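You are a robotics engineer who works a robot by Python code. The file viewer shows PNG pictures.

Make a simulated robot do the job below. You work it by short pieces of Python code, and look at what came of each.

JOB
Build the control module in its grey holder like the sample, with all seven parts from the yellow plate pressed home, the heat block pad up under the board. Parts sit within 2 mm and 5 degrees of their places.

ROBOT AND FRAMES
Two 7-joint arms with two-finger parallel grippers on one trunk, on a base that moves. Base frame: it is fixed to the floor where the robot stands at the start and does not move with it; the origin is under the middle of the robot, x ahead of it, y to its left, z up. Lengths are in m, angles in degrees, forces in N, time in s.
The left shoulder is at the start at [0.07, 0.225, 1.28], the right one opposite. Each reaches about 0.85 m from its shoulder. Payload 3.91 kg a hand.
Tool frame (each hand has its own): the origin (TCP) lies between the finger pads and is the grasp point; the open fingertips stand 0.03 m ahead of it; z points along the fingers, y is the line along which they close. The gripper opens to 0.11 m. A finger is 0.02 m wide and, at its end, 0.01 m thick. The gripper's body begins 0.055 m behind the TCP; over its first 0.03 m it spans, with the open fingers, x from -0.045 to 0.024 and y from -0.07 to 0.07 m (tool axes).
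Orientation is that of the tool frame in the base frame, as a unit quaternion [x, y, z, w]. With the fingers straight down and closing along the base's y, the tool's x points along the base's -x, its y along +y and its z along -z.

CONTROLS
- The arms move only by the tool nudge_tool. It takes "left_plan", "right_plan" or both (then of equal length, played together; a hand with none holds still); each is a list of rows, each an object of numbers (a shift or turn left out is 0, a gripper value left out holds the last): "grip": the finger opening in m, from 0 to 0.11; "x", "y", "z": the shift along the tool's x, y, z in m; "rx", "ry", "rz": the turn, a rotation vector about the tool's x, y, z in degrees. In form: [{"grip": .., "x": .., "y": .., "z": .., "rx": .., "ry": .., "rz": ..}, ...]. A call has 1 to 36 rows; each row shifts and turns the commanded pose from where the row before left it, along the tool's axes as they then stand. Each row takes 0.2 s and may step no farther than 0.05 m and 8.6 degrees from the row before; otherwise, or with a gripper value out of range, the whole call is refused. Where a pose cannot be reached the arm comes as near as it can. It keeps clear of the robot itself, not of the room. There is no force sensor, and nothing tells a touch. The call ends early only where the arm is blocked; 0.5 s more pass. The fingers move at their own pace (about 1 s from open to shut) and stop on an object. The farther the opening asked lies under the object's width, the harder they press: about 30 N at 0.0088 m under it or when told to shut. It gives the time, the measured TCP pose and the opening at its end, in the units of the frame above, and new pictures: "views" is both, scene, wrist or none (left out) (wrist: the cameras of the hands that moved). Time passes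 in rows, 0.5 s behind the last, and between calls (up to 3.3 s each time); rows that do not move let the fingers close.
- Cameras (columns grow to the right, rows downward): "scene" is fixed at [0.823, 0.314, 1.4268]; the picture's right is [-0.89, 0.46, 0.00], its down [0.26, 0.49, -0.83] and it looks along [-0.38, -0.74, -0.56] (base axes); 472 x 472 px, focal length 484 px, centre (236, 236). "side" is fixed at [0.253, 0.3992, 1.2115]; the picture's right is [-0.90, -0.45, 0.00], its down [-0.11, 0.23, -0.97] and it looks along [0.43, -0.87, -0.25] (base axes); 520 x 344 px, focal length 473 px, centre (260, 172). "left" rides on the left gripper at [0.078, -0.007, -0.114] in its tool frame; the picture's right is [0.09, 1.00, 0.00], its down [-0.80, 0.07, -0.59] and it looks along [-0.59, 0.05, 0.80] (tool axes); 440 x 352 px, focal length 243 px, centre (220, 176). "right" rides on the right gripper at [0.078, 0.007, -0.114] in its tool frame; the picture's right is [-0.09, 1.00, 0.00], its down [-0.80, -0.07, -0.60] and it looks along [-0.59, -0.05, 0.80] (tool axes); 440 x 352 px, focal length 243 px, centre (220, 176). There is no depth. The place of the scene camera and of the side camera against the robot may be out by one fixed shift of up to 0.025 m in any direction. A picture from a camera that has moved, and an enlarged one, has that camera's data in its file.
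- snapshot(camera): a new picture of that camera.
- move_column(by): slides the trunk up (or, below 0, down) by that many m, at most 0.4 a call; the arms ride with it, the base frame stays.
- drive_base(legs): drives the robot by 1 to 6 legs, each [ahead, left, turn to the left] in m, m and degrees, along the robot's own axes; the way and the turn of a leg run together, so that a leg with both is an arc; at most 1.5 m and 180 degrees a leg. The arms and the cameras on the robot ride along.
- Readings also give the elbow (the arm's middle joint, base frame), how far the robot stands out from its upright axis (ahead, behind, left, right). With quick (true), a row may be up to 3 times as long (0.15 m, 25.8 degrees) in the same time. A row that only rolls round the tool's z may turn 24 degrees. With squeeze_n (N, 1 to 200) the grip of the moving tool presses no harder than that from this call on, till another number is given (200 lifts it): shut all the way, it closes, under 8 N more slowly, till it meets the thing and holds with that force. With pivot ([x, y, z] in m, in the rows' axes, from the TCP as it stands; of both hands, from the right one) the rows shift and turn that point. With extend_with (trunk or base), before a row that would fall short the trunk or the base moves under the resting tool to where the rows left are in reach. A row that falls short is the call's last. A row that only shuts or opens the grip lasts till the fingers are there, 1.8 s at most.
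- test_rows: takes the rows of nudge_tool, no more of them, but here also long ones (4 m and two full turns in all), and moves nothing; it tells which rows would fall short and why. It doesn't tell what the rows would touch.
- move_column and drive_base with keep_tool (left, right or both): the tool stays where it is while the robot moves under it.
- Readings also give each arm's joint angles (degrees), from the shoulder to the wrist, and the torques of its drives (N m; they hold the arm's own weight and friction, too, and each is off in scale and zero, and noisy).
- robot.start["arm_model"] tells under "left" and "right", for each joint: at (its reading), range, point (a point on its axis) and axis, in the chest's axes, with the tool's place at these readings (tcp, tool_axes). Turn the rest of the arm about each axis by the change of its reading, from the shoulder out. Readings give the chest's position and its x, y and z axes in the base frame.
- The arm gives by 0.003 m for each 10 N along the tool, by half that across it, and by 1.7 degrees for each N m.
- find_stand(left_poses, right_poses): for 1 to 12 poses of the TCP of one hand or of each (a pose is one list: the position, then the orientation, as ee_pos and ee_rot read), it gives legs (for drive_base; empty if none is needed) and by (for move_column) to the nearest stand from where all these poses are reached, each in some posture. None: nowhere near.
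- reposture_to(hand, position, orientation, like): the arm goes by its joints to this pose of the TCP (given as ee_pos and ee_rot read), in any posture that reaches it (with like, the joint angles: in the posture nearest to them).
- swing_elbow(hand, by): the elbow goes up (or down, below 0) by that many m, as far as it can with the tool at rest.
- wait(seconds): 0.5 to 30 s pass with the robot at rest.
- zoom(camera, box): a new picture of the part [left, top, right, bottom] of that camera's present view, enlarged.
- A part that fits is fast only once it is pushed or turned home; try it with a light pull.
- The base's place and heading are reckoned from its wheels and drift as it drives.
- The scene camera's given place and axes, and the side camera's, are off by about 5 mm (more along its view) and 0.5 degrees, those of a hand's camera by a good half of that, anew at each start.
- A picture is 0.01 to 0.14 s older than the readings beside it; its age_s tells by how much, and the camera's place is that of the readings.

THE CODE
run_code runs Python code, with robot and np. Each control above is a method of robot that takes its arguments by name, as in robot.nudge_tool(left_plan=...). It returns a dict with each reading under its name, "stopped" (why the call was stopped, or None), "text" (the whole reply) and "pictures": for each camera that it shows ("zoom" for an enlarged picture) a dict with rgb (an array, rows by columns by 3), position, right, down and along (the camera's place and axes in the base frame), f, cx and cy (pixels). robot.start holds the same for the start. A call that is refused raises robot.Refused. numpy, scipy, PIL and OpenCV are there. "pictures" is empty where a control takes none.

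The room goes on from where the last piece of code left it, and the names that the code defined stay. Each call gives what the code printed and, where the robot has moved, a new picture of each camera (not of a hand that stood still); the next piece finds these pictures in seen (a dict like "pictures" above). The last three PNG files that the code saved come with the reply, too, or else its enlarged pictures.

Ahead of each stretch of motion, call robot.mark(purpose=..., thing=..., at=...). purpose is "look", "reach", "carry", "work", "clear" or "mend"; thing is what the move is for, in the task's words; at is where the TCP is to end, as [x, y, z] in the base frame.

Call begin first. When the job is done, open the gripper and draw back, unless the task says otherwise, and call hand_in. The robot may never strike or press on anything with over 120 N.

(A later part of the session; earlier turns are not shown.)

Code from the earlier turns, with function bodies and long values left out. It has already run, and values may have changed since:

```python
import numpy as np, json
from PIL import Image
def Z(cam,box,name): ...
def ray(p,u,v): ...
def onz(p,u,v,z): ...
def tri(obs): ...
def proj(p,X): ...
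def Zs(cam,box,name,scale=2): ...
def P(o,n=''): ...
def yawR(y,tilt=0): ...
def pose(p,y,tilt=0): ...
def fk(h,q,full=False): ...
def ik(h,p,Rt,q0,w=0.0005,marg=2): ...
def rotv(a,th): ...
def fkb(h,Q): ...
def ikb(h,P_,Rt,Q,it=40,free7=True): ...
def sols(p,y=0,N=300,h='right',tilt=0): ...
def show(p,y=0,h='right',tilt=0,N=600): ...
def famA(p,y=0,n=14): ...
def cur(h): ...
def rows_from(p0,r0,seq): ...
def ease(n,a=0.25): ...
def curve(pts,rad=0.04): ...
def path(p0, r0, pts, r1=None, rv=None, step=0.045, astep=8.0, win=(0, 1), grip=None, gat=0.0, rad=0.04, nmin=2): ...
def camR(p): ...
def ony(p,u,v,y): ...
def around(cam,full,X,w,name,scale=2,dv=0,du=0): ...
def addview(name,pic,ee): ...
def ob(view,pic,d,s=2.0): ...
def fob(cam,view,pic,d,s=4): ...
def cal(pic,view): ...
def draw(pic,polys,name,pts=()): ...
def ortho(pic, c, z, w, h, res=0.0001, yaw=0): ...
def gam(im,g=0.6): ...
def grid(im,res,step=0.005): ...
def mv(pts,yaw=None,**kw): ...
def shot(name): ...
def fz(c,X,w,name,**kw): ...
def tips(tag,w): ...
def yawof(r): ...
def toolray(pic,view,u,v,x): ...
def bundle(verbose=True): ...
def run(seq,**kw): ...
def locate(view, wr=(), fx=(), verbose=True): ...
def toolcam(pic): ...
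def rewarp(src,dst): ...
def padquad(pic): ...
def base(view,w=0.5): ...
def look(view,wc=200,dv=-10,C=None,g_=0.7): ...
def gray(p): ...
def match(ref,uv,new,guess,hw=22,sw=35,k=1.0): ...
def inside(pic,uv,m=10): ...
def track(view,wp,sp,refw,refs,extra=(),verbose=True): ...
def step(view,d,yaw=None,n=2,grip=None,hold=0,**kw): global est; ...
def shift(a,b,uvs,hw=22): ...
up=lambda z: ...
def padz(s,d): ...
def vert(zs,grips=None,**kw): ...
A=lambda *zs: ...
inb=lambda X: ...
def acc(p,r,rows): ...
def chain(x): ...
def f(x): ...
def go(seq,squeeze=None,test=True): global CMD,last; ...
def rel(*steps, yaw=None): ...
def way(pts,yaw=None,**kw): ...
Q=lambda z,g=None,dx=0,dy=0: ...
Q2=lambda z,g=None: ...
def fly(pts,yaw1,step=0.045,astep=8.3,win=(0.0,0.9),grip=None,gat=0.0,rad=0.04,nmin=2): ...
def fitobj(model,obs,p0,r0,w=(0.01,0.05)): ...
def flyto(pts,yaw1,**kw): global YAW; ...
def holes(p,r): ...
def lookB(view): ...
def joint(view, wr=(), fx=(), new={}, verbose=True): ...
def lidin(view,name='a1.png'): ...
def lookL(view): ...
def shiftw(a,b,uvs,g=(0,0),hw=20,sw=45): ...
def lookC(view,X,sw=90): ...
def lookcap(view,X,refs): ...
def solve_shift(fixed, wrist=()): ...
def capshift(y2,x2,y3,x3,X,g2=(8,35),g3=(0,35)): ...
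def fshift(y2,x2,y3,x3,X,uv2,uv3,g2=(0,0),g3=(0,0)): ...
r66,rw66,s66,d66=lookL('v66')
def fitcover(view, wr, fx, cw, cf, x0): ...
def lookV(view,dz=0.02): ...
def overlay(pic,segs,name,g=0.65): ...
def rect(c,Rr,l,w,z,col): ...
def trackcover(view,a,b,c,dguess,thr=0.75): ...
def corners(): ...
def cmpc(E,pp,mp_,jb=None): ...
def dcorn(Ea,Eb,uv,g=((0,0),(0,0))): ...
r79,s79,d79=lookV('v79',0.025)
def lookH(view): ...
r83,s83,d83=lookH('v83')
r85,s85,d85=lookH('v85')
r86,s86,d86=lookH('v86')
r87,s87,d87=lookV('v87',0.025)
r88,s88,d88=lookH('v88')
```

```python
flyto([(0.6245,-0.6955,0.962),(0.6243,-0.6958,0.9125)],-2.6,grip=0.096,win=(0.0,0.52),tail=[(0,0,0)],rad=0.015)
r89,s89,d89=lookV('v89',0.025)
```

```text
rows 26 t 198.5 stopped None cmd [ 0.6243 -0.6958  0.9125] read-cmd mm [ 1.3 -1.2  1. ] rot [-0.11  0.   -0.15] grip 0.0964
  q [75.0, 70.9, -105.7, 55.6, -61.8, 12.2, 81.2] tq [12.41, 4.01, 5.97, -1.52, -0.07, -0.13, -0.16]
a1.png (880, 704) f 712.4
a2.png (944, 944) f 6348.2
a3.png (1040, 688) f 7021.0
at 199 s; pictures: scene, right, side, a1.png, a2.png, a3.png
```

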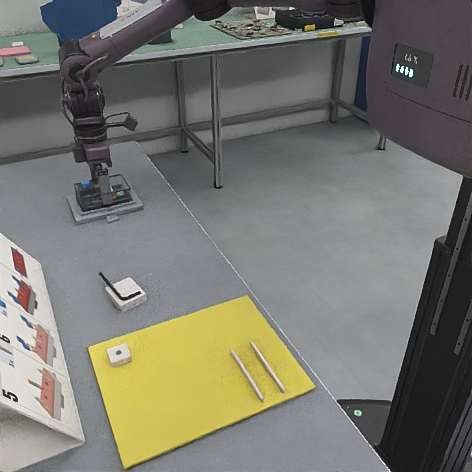

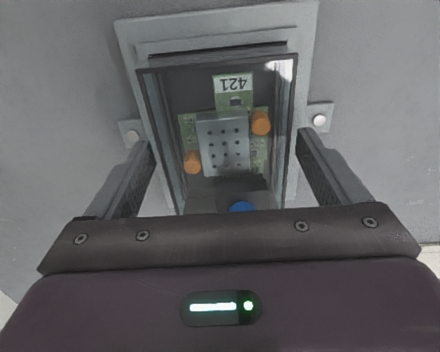

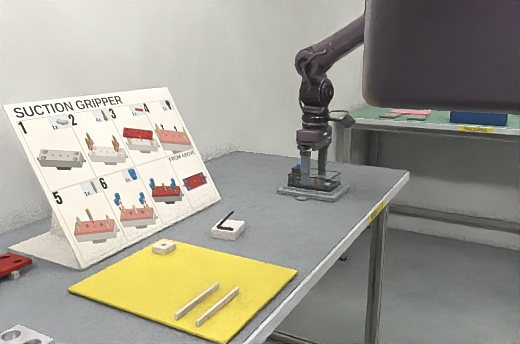

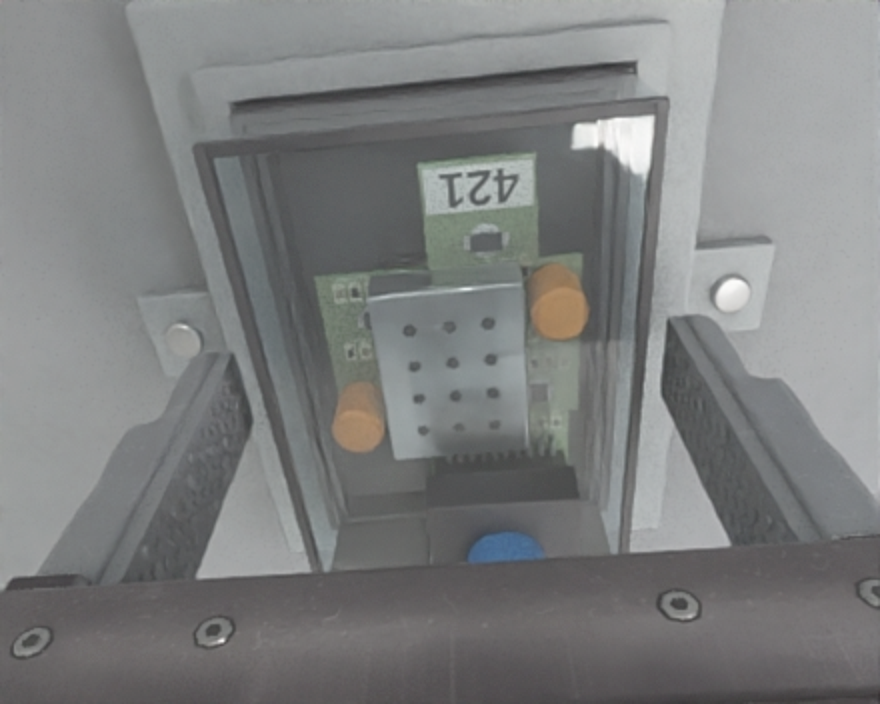

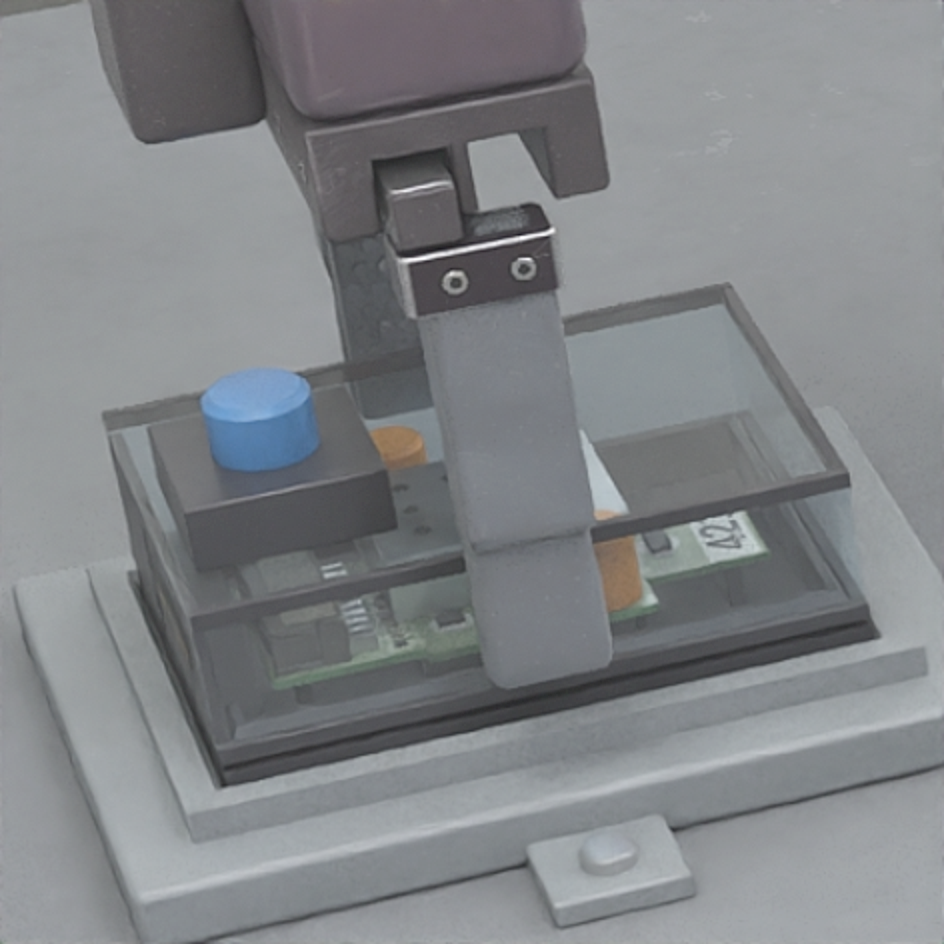

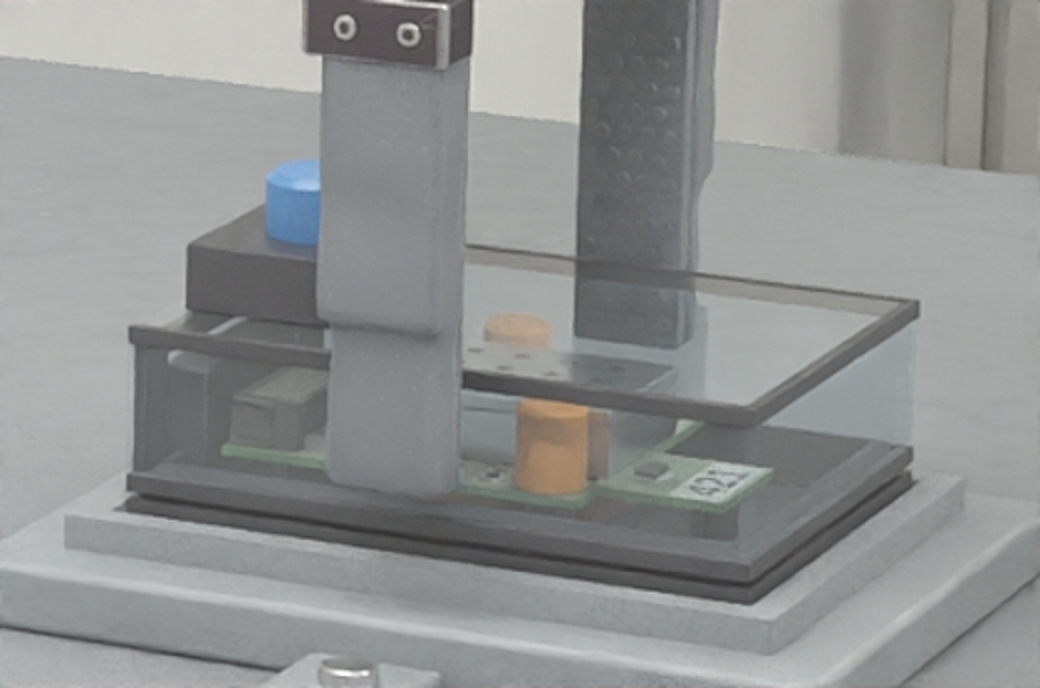

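```python
go(rel((0,0,0,0.084),(0,0,0,0.0),(0,0,0),(0,0,3.5),(0,0,7.5),(0,0,7.5)))
r90,s90,d90=lookV('v90',0.025)
print('cover',shiftw(d89,d90,[(137,333),(755,413),(910,309),(197,251)],g=(0,-40),hw=14,sw=20),'board',shiftw(d89,d90,[(762,472),(230,450)],hw=12,sw=15))
```

```text
rows 6 t 200.7 stopped None cmd [ 0.6243 -0.6958  0.92  ] read-cmd mm [-1.2 -1.9  1.2] rot [-0.12 -0.11 -0.15] grip 0.0796
  q [76.0, 71.9, -105.1, 56.8, -63.1, 11.3, 81.1] tq [12.5, 3.12, 6.53, -1.95, -0.13, -0.04, -0.16]
a1.png (880, 704) f 712.4
a2.png (944, 944) f 6348.2
a3.png (1040, 688) f 7021.0
cover [array([  0.2, -47. ]), array([ -1. , -47.2]), array([  1.3, -45.2]), array([  0.2, -46.2])] board [array([ 0.6, -1.7]), array([ 1.5, -9.8])]
at 201 s; pictures: scene, right, side, a1.png, a2.png, a3.png
```

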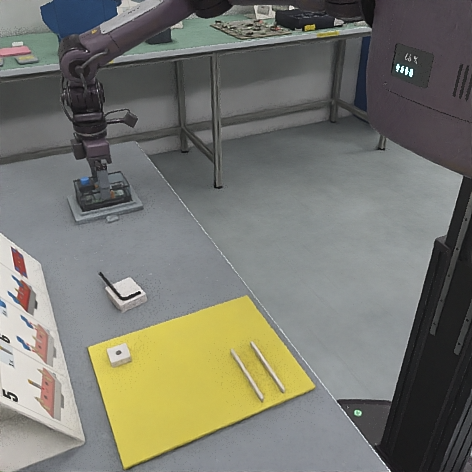

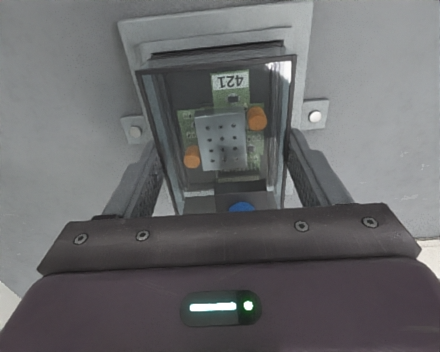

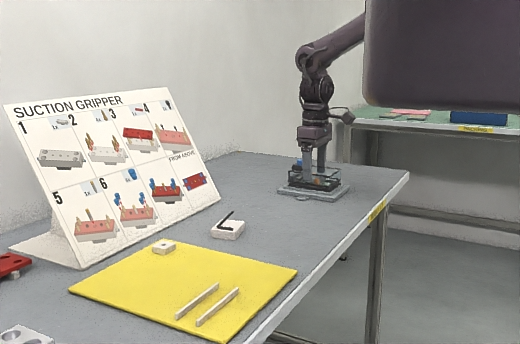

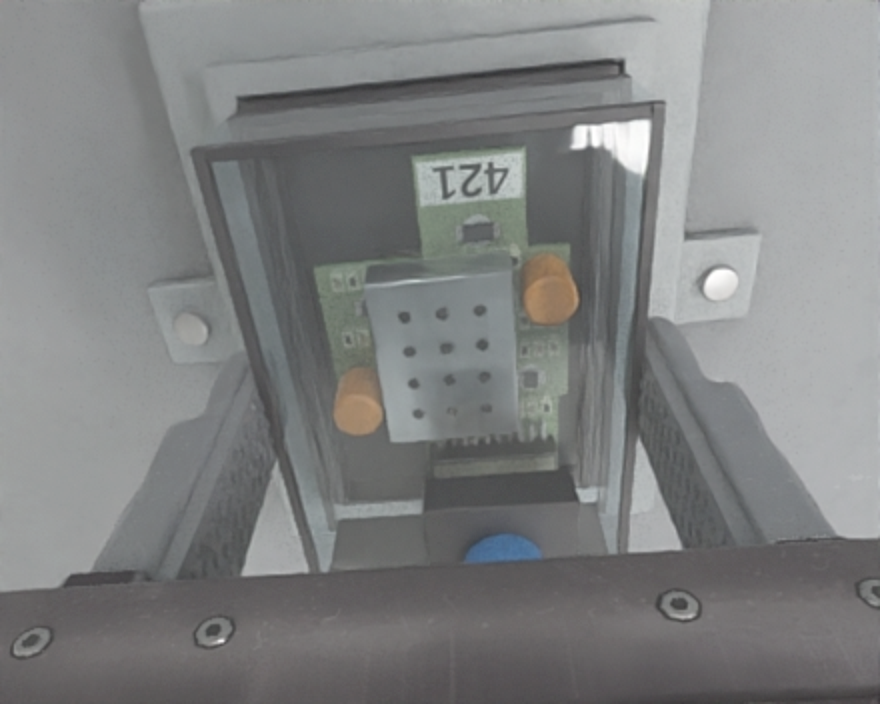

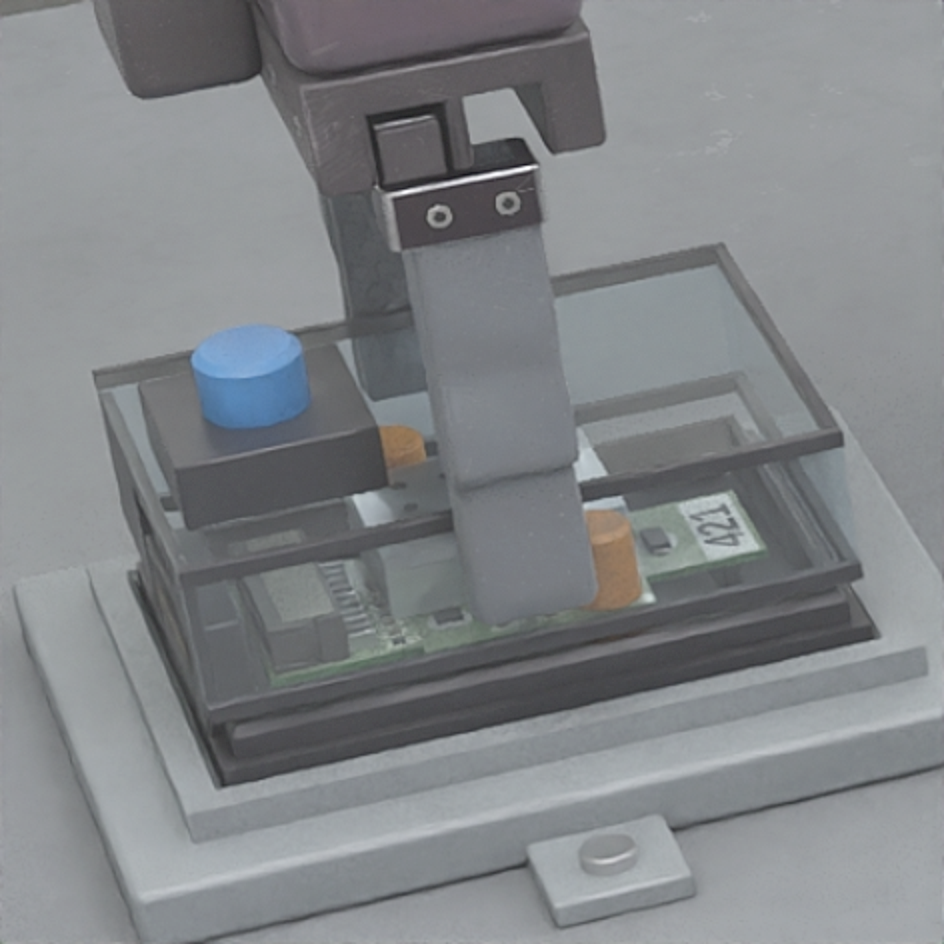

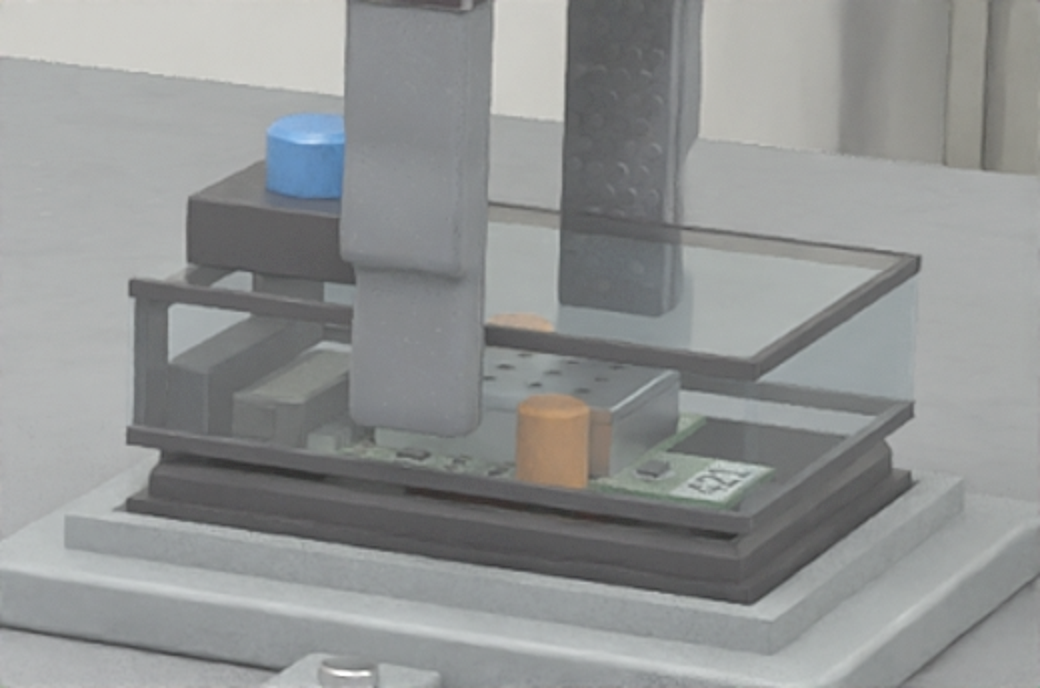

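```python
go(rel((0,0,-2.5),(0,0,-5),(0,0,-6.8),(0,0,-6.8)))
r91,s91,d91=lookV('v91',0.025)
print('cover',shiftw(d89,d91,[(137,333),(755,413),(910,309),(197,251)],g=(0,-4),hw=14,sw=20),'board',shiftw(d89,d91,[(762,472),(230,450)],hw=12,sw=15))
```

```text
rows 4 t 201.7 stopped None cmd [ 0.6243 -0.6958  0.9132] read-cmd mm [0.1 1.1 0.8] rot [-0.23 -0.11 -0.15] grip 0.0796
  q [77.5, 71.0, -110.0, 56.7, -60.2, 13.2, 82.8] tq [12.24, 2.34, 6.44, -2.35, -0.05, 0.0, -0.21]
a1.png (880, 704) f 712.4
a2.png (944, 944) f 6348.2
a3.png (1040, 688) f 7021.0
cover [array([-0.4, -0.9]), array([-1.4,  0.6]), array([-0.1, -0.5]), array([-0.6, -1.3])] board [array([-1.3, -0.3]), array([-0.8, -0.3])]
at 202 s; pictures: scene, right, side, a1.png, a2.png, a3.png
```

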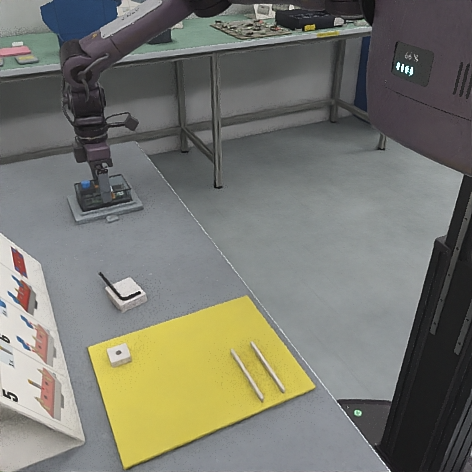

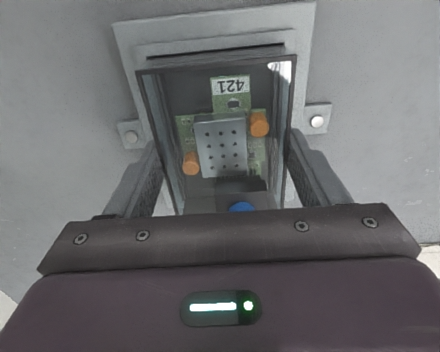

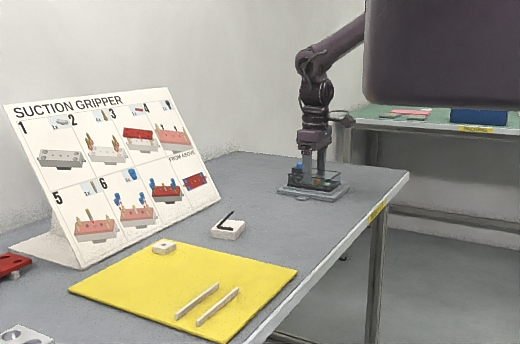

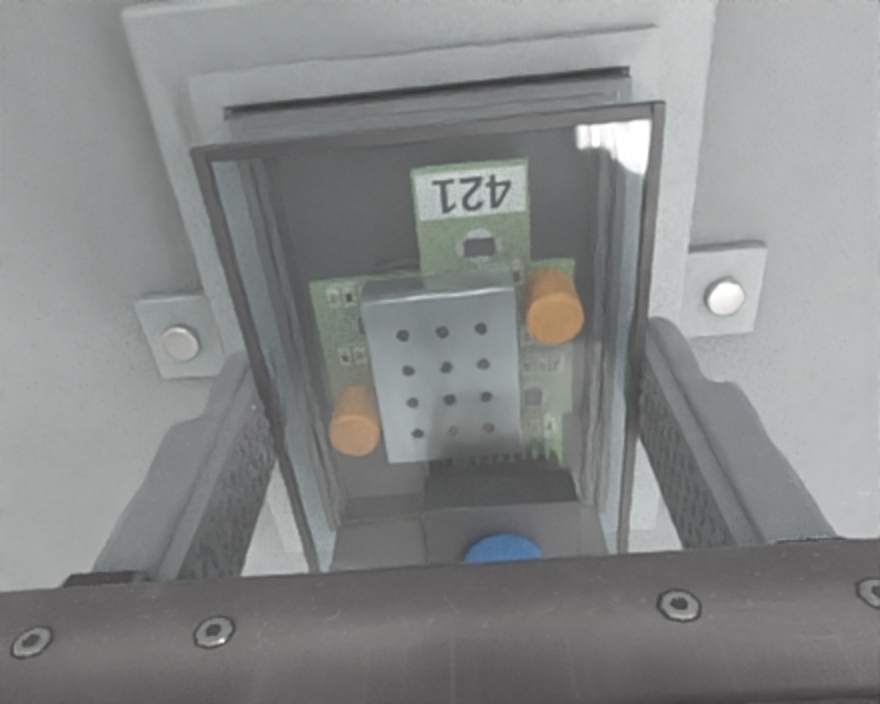

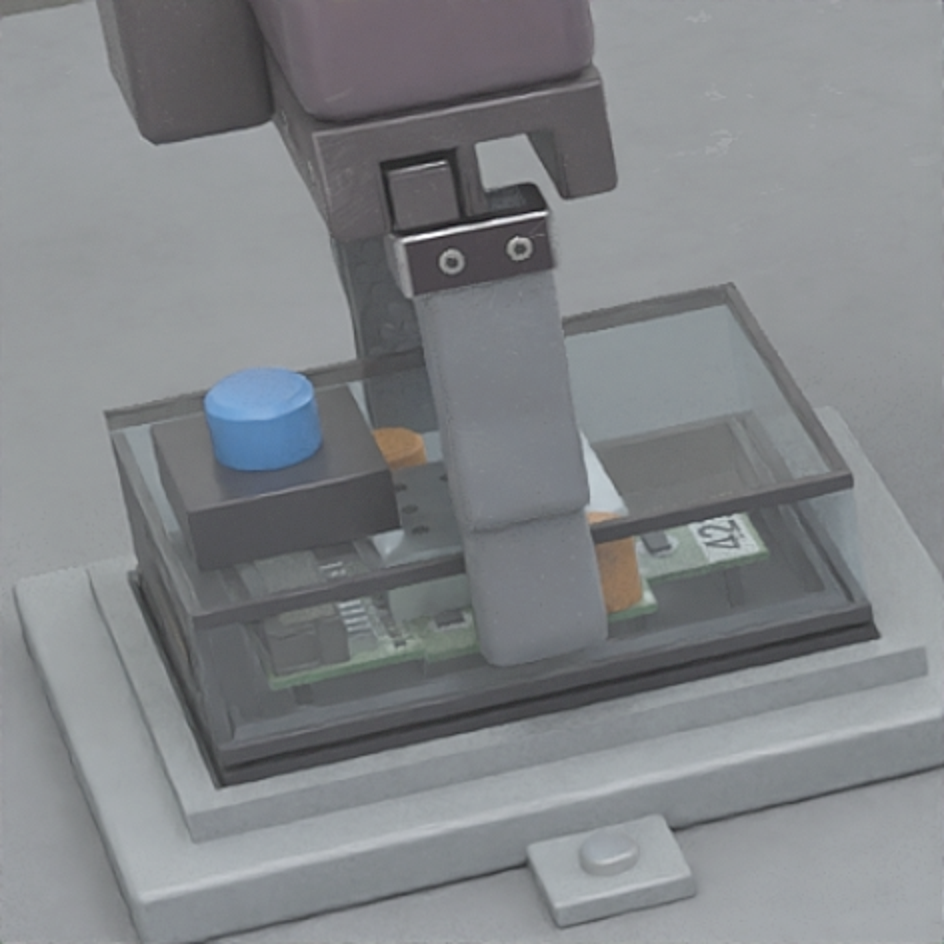

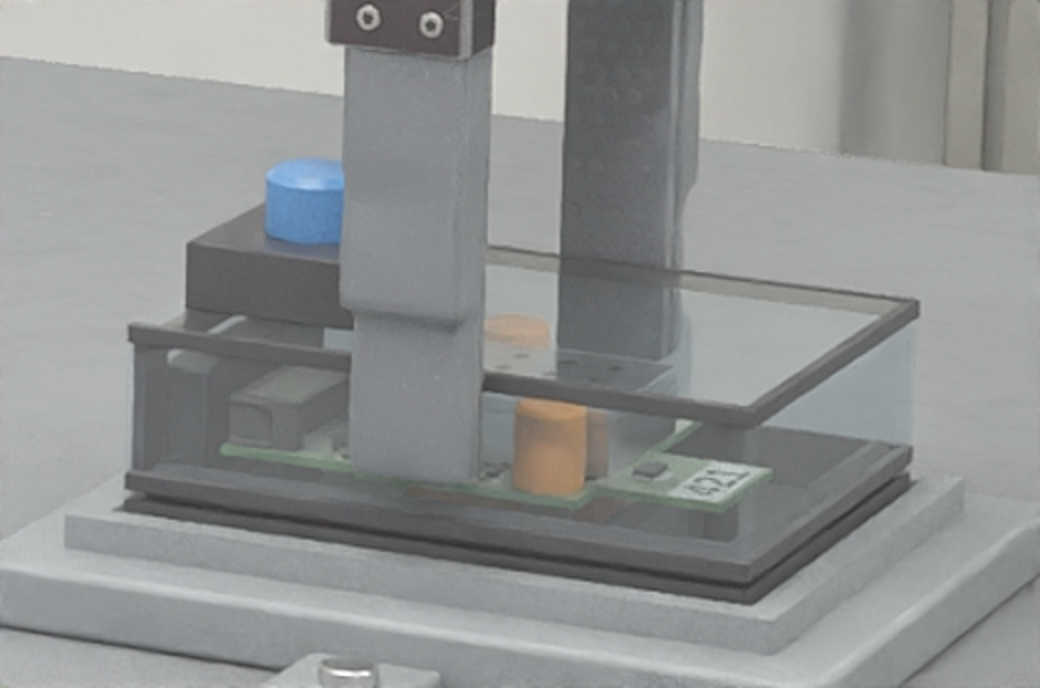

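```python
robot.mark(purpose='work',thing='clear cover',at=[0.6243,-0.6955,0.911])
go(rel((0,-0.3,-4),(0,-0.3,-8),(0,-0.3,-12),(0,-0.3,-15),(0,-0.3,-15),(0,-0.3,-15)))
r92,s92,d92=lookV('v92',0.025)
print('cover',shiftw(d89,d92,[(137,333),(755,413),(910,309),(197,251)],g=(0,8),hw=14,sw=20),'board',shiftw(d89,d92,[(762,472),(230,450)],hw=12,sw=15))
```

```text
rows 6 t 202.9 stopped None cmd [ 0.6243 -0.6961  0.8982] read-cmd mm [-0.3  0.2 13.9] rot [-0.12 -0.23 -0.26] grip 0.0796
  q [76.3, 69.5, -109.8, 54.1, -59.7, 14.5, 82.3] tq [2.98, -0.87, 0.73, 0.69, 0.08, 0.25, -0.05]
a1.png (880, 704) f 712.4
a2.png (944, 944) f 6348.2
a3.png (1040, 688) f 7021.0
cover [array([-0.3,  8.4]), array([-0.6, 10.9]), array([0.1, 9. ]), array([-0.2,  8.4])] board [array([-0.4,  0.7]), array([0.6, 0.4])]
at 203 s; pictures: scene, side, a1.png, a2.png, a3.png
```

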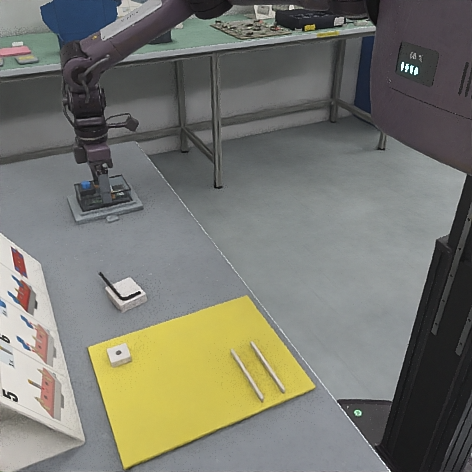

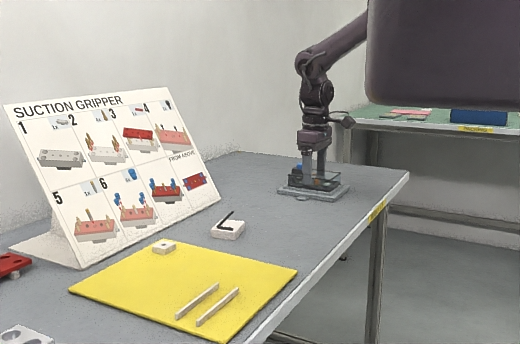

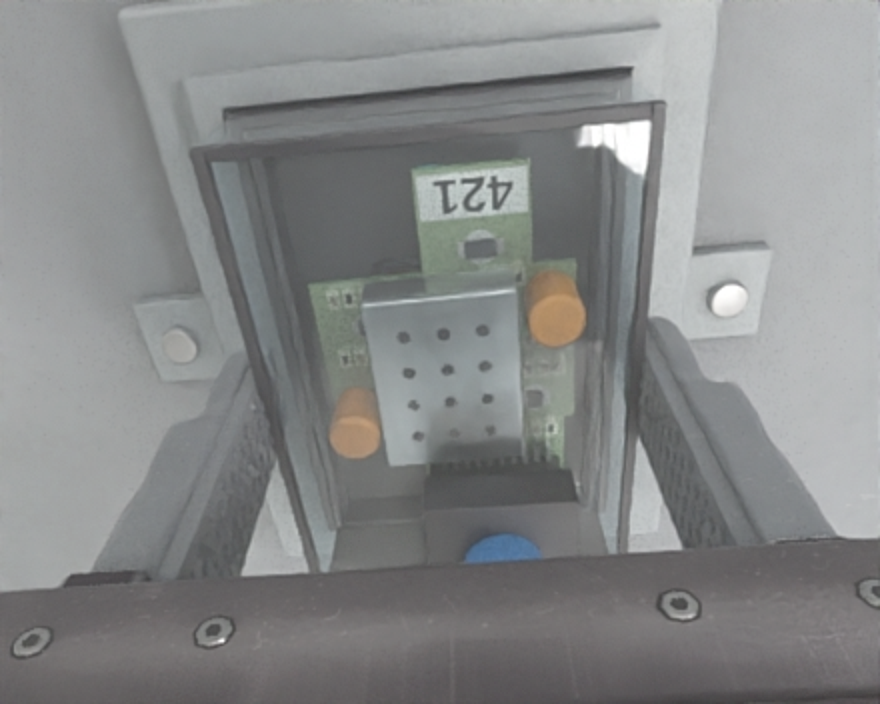

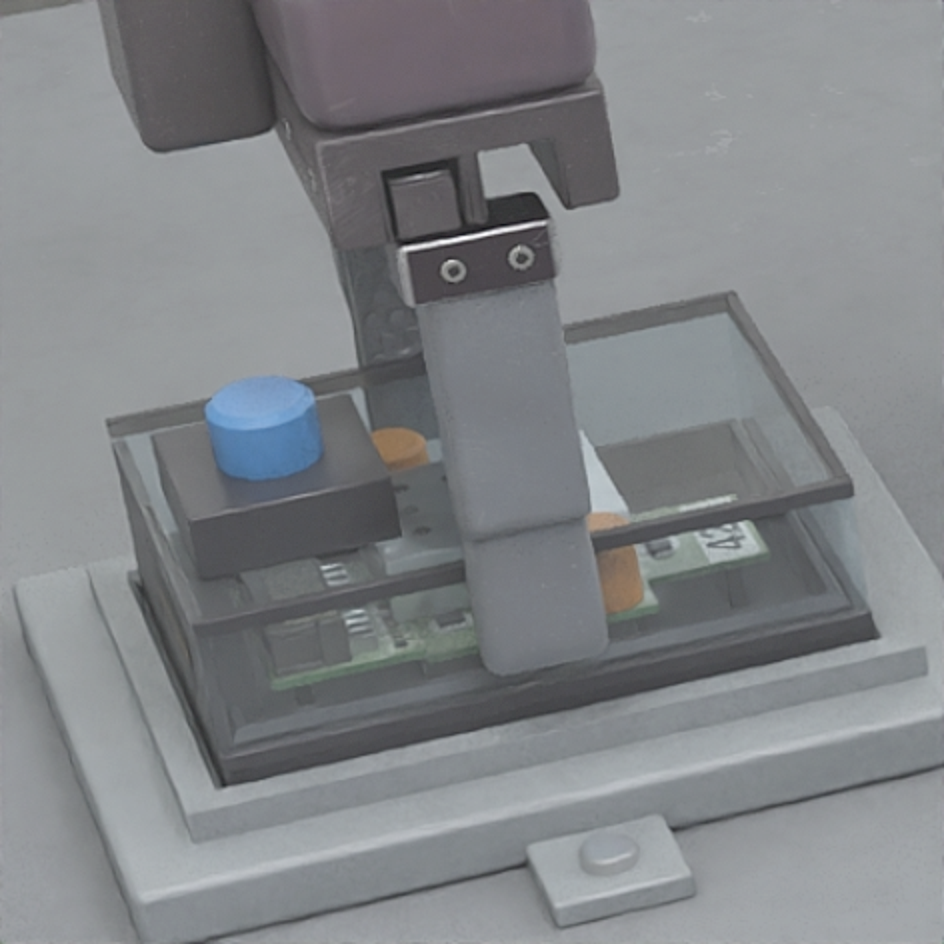

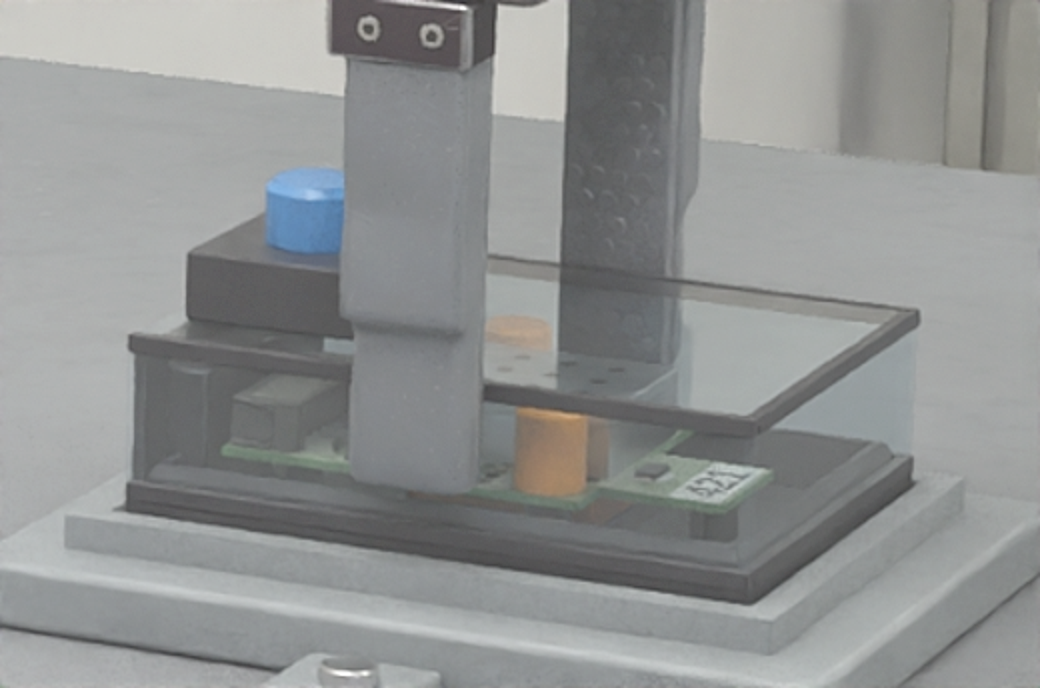

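```python
go(rel((0,0,5),(0,0,10),(0,0,13),(0,0,15),(0,0,16),(0,0,16)))
r93,s93,d93=lookV('v93',0.025)
print('cover',shiftw(d92,d93,[(137,342),(755,423),(910,318),(197,260)],g=(0,-15),hw=14,sw=20),'board',shiftw(d92,d93,[(762,472),(230,450)],g=(0,-10),hw=12,sw=20))
```

```text
rows 6 t 204.2 stopped None cmd [ 0.6243 -0.6961  0.9142] read-cmd mm [-0.1 -1.   0.1] rot [-0.12 -0.11 -0.26] grip 0.0796
  q [77.2, 71.1, -109.2, 56.5, -60.5, 13.1, 82.4] tq [12.8, 3.83, 6.33, -2.4, -0.18, -0.21, -0.13]
a1.png (880, 704) f 712.4
a2.png (944, 944) f 6348.2
a3.png (1040, 688) f 7021.0
cover [array([  2.4, -15.3]), array([  2.1, -17.3]), array([  2.2, -16. ]), array([  2.1, -15.4])] board [array([  2.4, -15.4]), array([  2.7, -14.7])]
at 204 s; pictures: scene, side, a1.png, a2.png, a3.png
```

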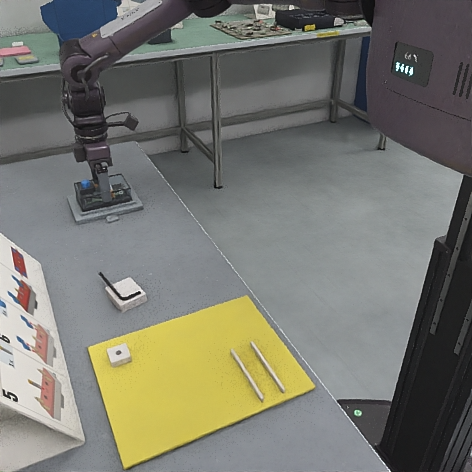

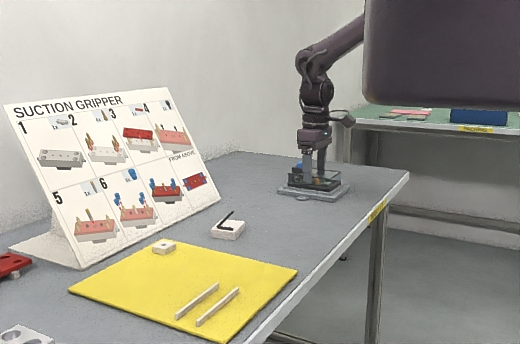

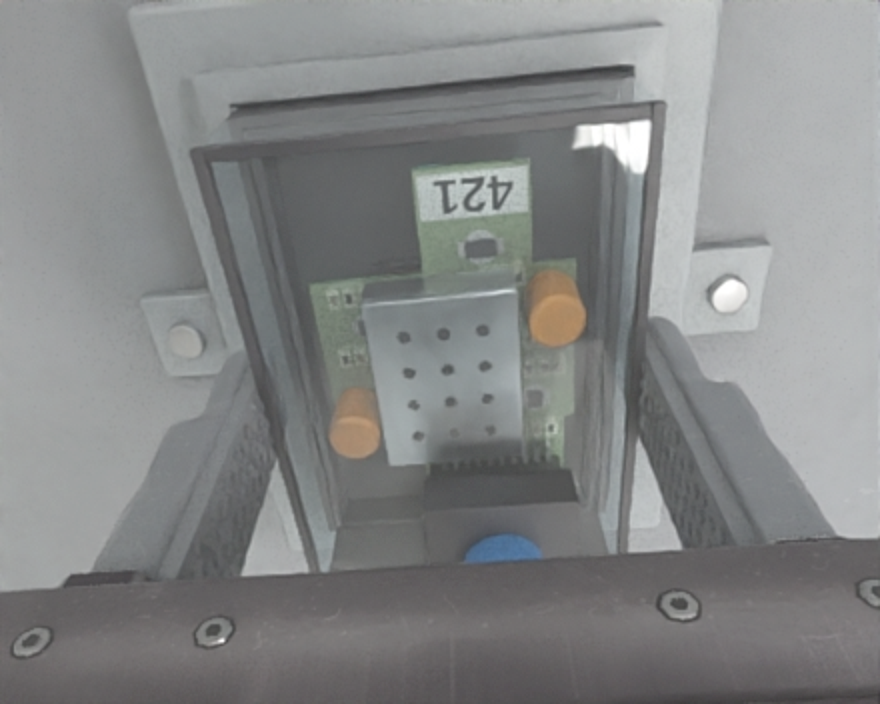

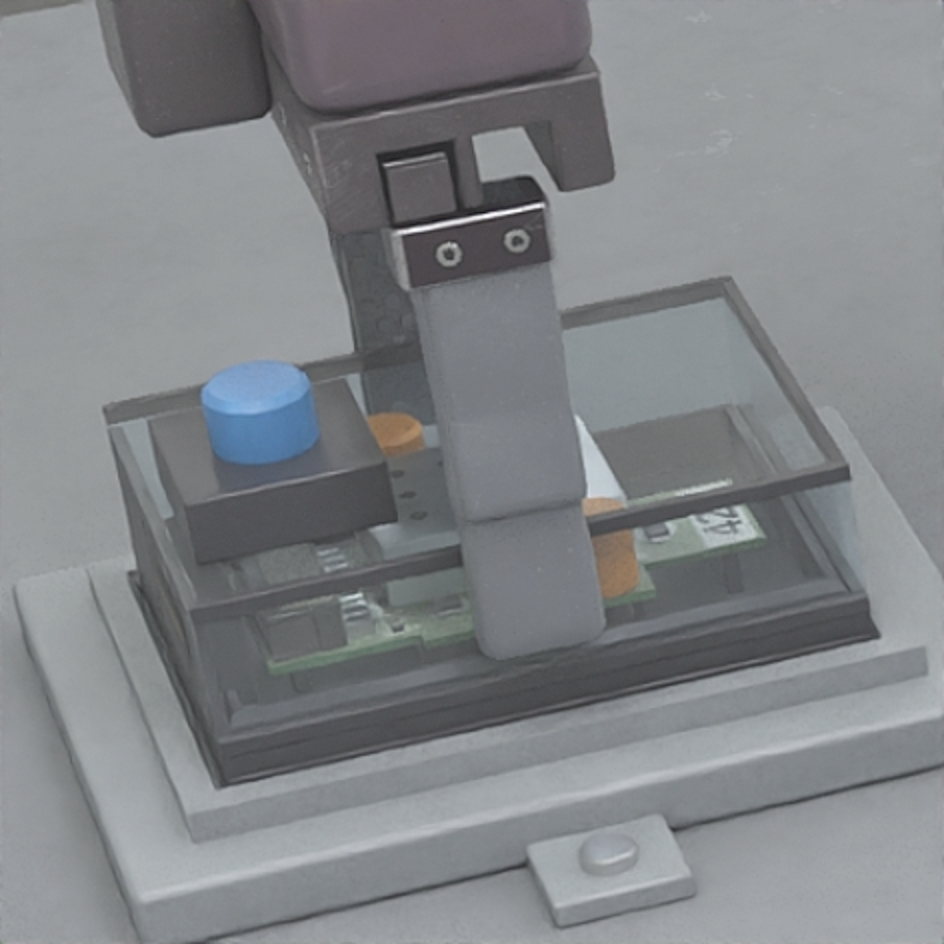

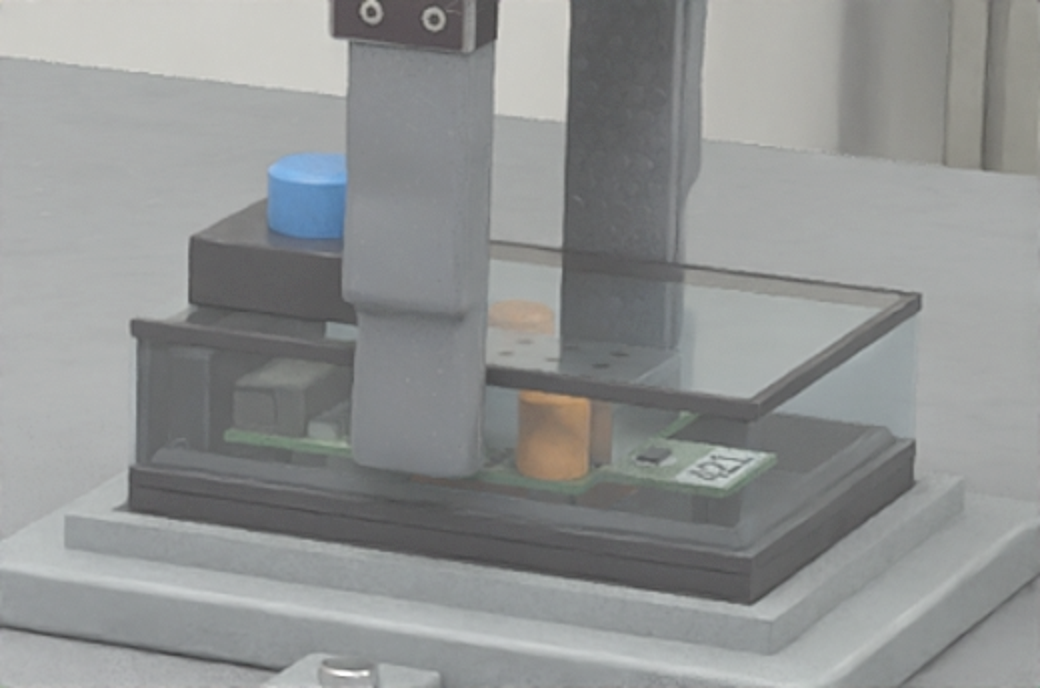

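```python
go(rel((0.3,0.2,-2.5),(0.3,0.2,-4.2),(0.3,0.2,-4.2),(0.3,0.2,-3.2)))
robot.mark(purpose='clear',thing='control module',at=[0.6246,-0.6959,1.02])
go(rel((0,0,0,0.098),(0,0,8),(0,0,30),(0,0,62),(0,0,92),(0,0,108)))
r94,s94,d94=lookV('v94',0.025)
print('vs latched before: cover',shiftw(d79,d94,[(135,340),(750,420),(908,316),(195,257)],hw=14,sw=15),'board',shiftw(d79,d94,[(755,472),(225,450)],hw=12,sw=15))
t94=cal(Zs('right',[150,20,300,140],'a1.png'),'v94');Image.fromarray(gam(t94['rgb'],0.65)).save('a1.png')
```

```text
rows 4 t 205.1 stopped None cmd [ 0.6246 -0.6959  0.911 ] read-cmd mm [ 0.2 -1.7  0.5] rot [-0.   -0.11 -0.26] grip 0.0796
  q [76.6, 70.4, -109.2, 55.5, -60.1, 13.6, 82.3] tq [12.13, 3.21, 6.18, -2.01, 0.13, -0.35, -0.08]
rows 6 t 207.2 stopped None cmd [ 0.6246 -0.6959  1.019 ] read-cmd mm [-0.8 -0.6  0.7] rot [-0.   -0.11 -0.15] grip 0.0981
  q [90.5, 78.2, -102.7, 63.5, -78.7, 5.6, 78.6] tq [10.89, -1.55, 7.23, -0.98, -0.09, -0.01, -0.19]
a1.png (880, 704) f 712.4
a2.png (944, 944) f 6348.2
a3.png (1040, 688) f 7021.0
vs latched before: cover [array([2.2, 0.1]), array([ 3. , -0.1]), array([ 1.3, -0.4]), array([ 2.3, -0.1])] board [array([ 5.7, -1.2]), array([ 4.5, -0.3])]
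a1.png (880, 704) f 1424.8
at 207 s; pictures: scene, right, side, a2.png, a3.png, a1.png
```

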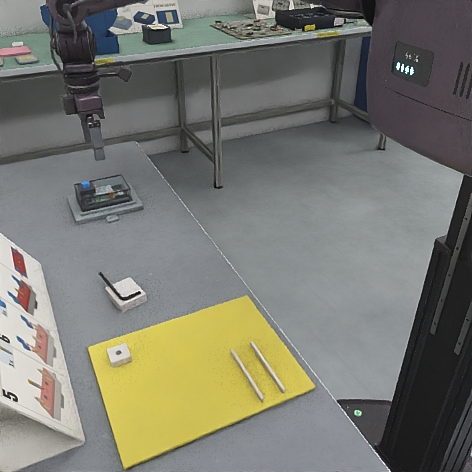

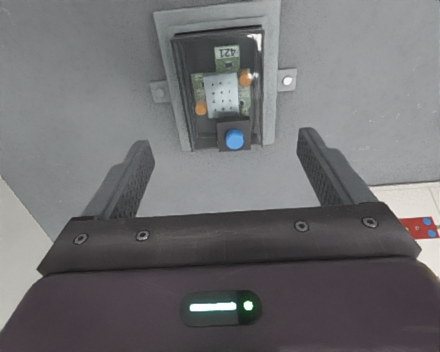

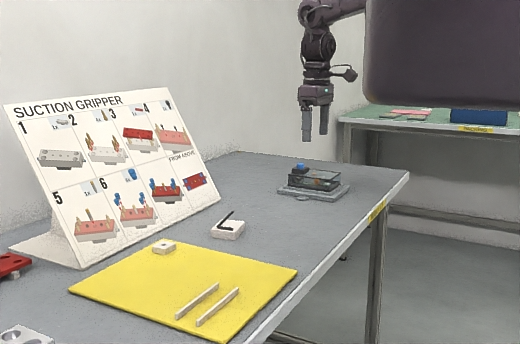

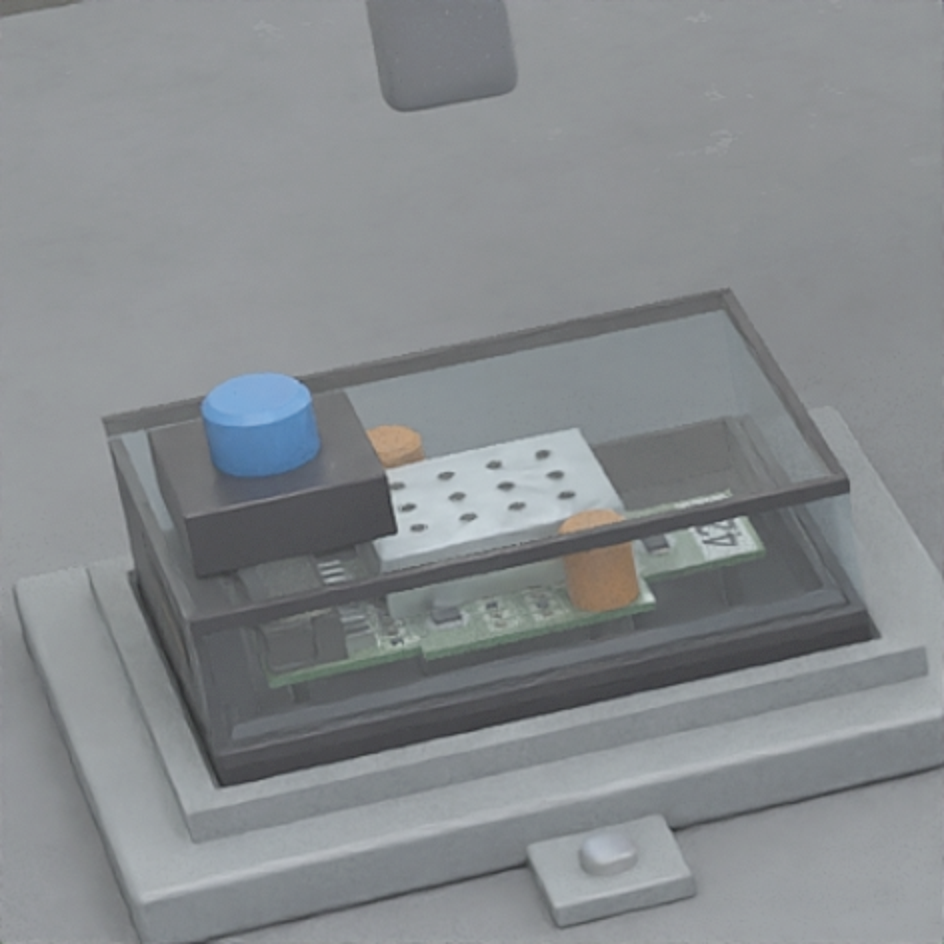

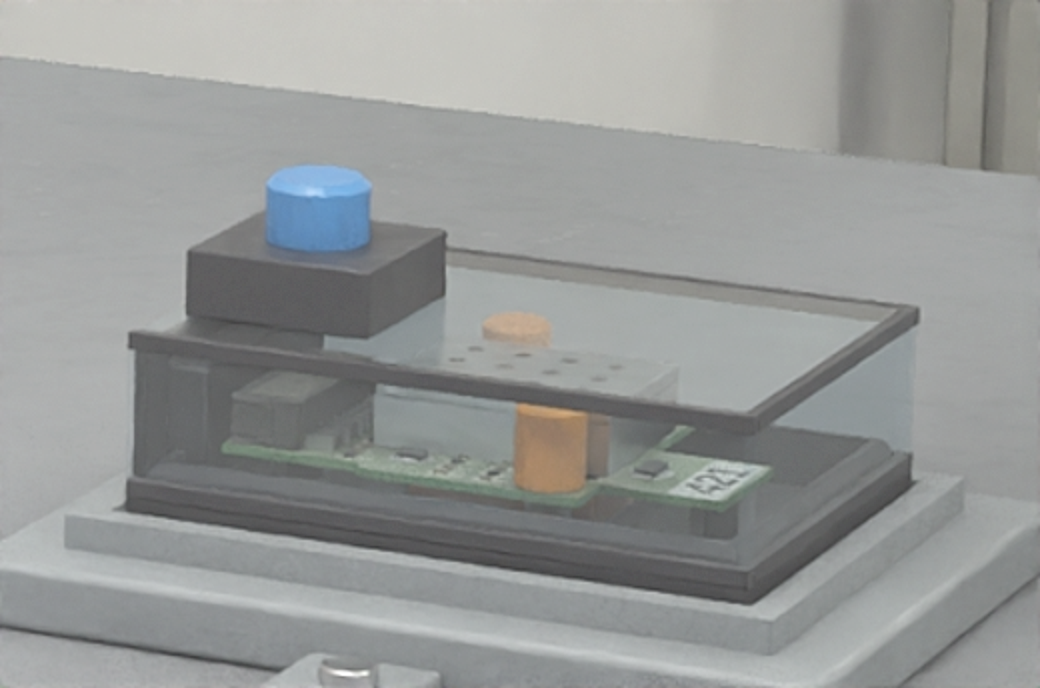

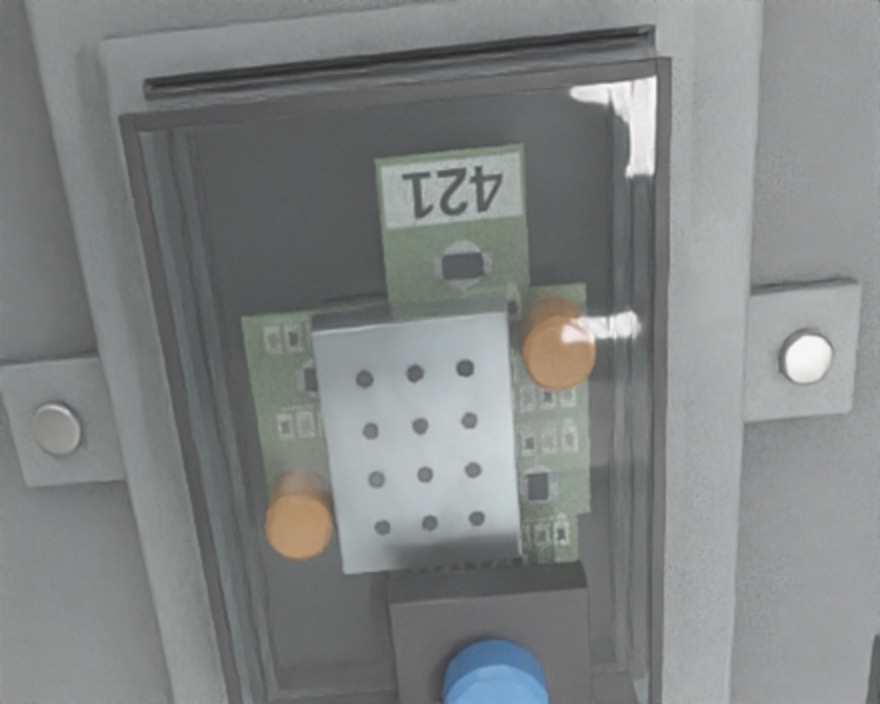

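```python
r95,rw95,s95,d95=lookL('v95')
print('side: capF',shift(d66,d95,[(517,232)],hw=22),'capN bottom',shift(d66,d95,[(528,495),(612,497)],hw=14),'board',shift(d66,d95,[(905,470),(60,435),(265,470)],hw=14),'lid',shift(d66,d95,[(596,302),(670,312),(521,293)],hw=14),'rib',shift(d66,d95,[(790,545)],hw=14))
print('scene: capF',shift(s66,s95,[(360,345)],hw=18),'capN',shift(s66,s95,[(660,478),(670,622)],hw=22),'lid',shift(s66,s95,[(572,384),(592,416),(611,450)],hw=14),'board',shift(s66,s95,[(745,625),(385,705)],hw=14))
Image.fromarray(np.vstack([gam(d66['rgb'],0.6)[180:640],gam(d95['rgb'],0.6)[180:640]])).save('a3.png')
Image.fromarray(np.hstack([gam(s66['rgb'],0.6)[250:800],gam(s95['rgb'],0.6)[250:800]])).save('a2.png')
lz=Zs('left',[130,10,300,146],'a1.png')
```

```text
a0.png (880, 704) f 1424.8
a0.png (880, 704) f 712.4
a0.png (944, 944) f 10157.0
a0.png (1040, 688) f 10910.2
side: capF [array([-5.1, -2.1])] capN bottom [array([1.6, 0.3]), array([ 0.5, -3. ])] board [array([ 1.3, -3.3]), array([ 3.2, -1.3]), array([ 4.1, -1.8])] lid [array([ 2.4, -4.8]), array([ 1.8, -3.6]), array([ 2.9, -4.1])] rib [array([ 0.1, -3. ])]
scene: capF [array([-5.5, -0. ])] capN [array([nan, nan]), array([-5.9, -1.1])] lid [array([-4.2, -4.9]), array([-3.9, -4. ]), array([-4.3, -5.3])] board [array([-1.6, -4.7]), array([-1.9, -4.7])]
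a1.png (880, 704) f 1257.2
at 207 s; pictures: a3.png, a2.png, a1.png
```

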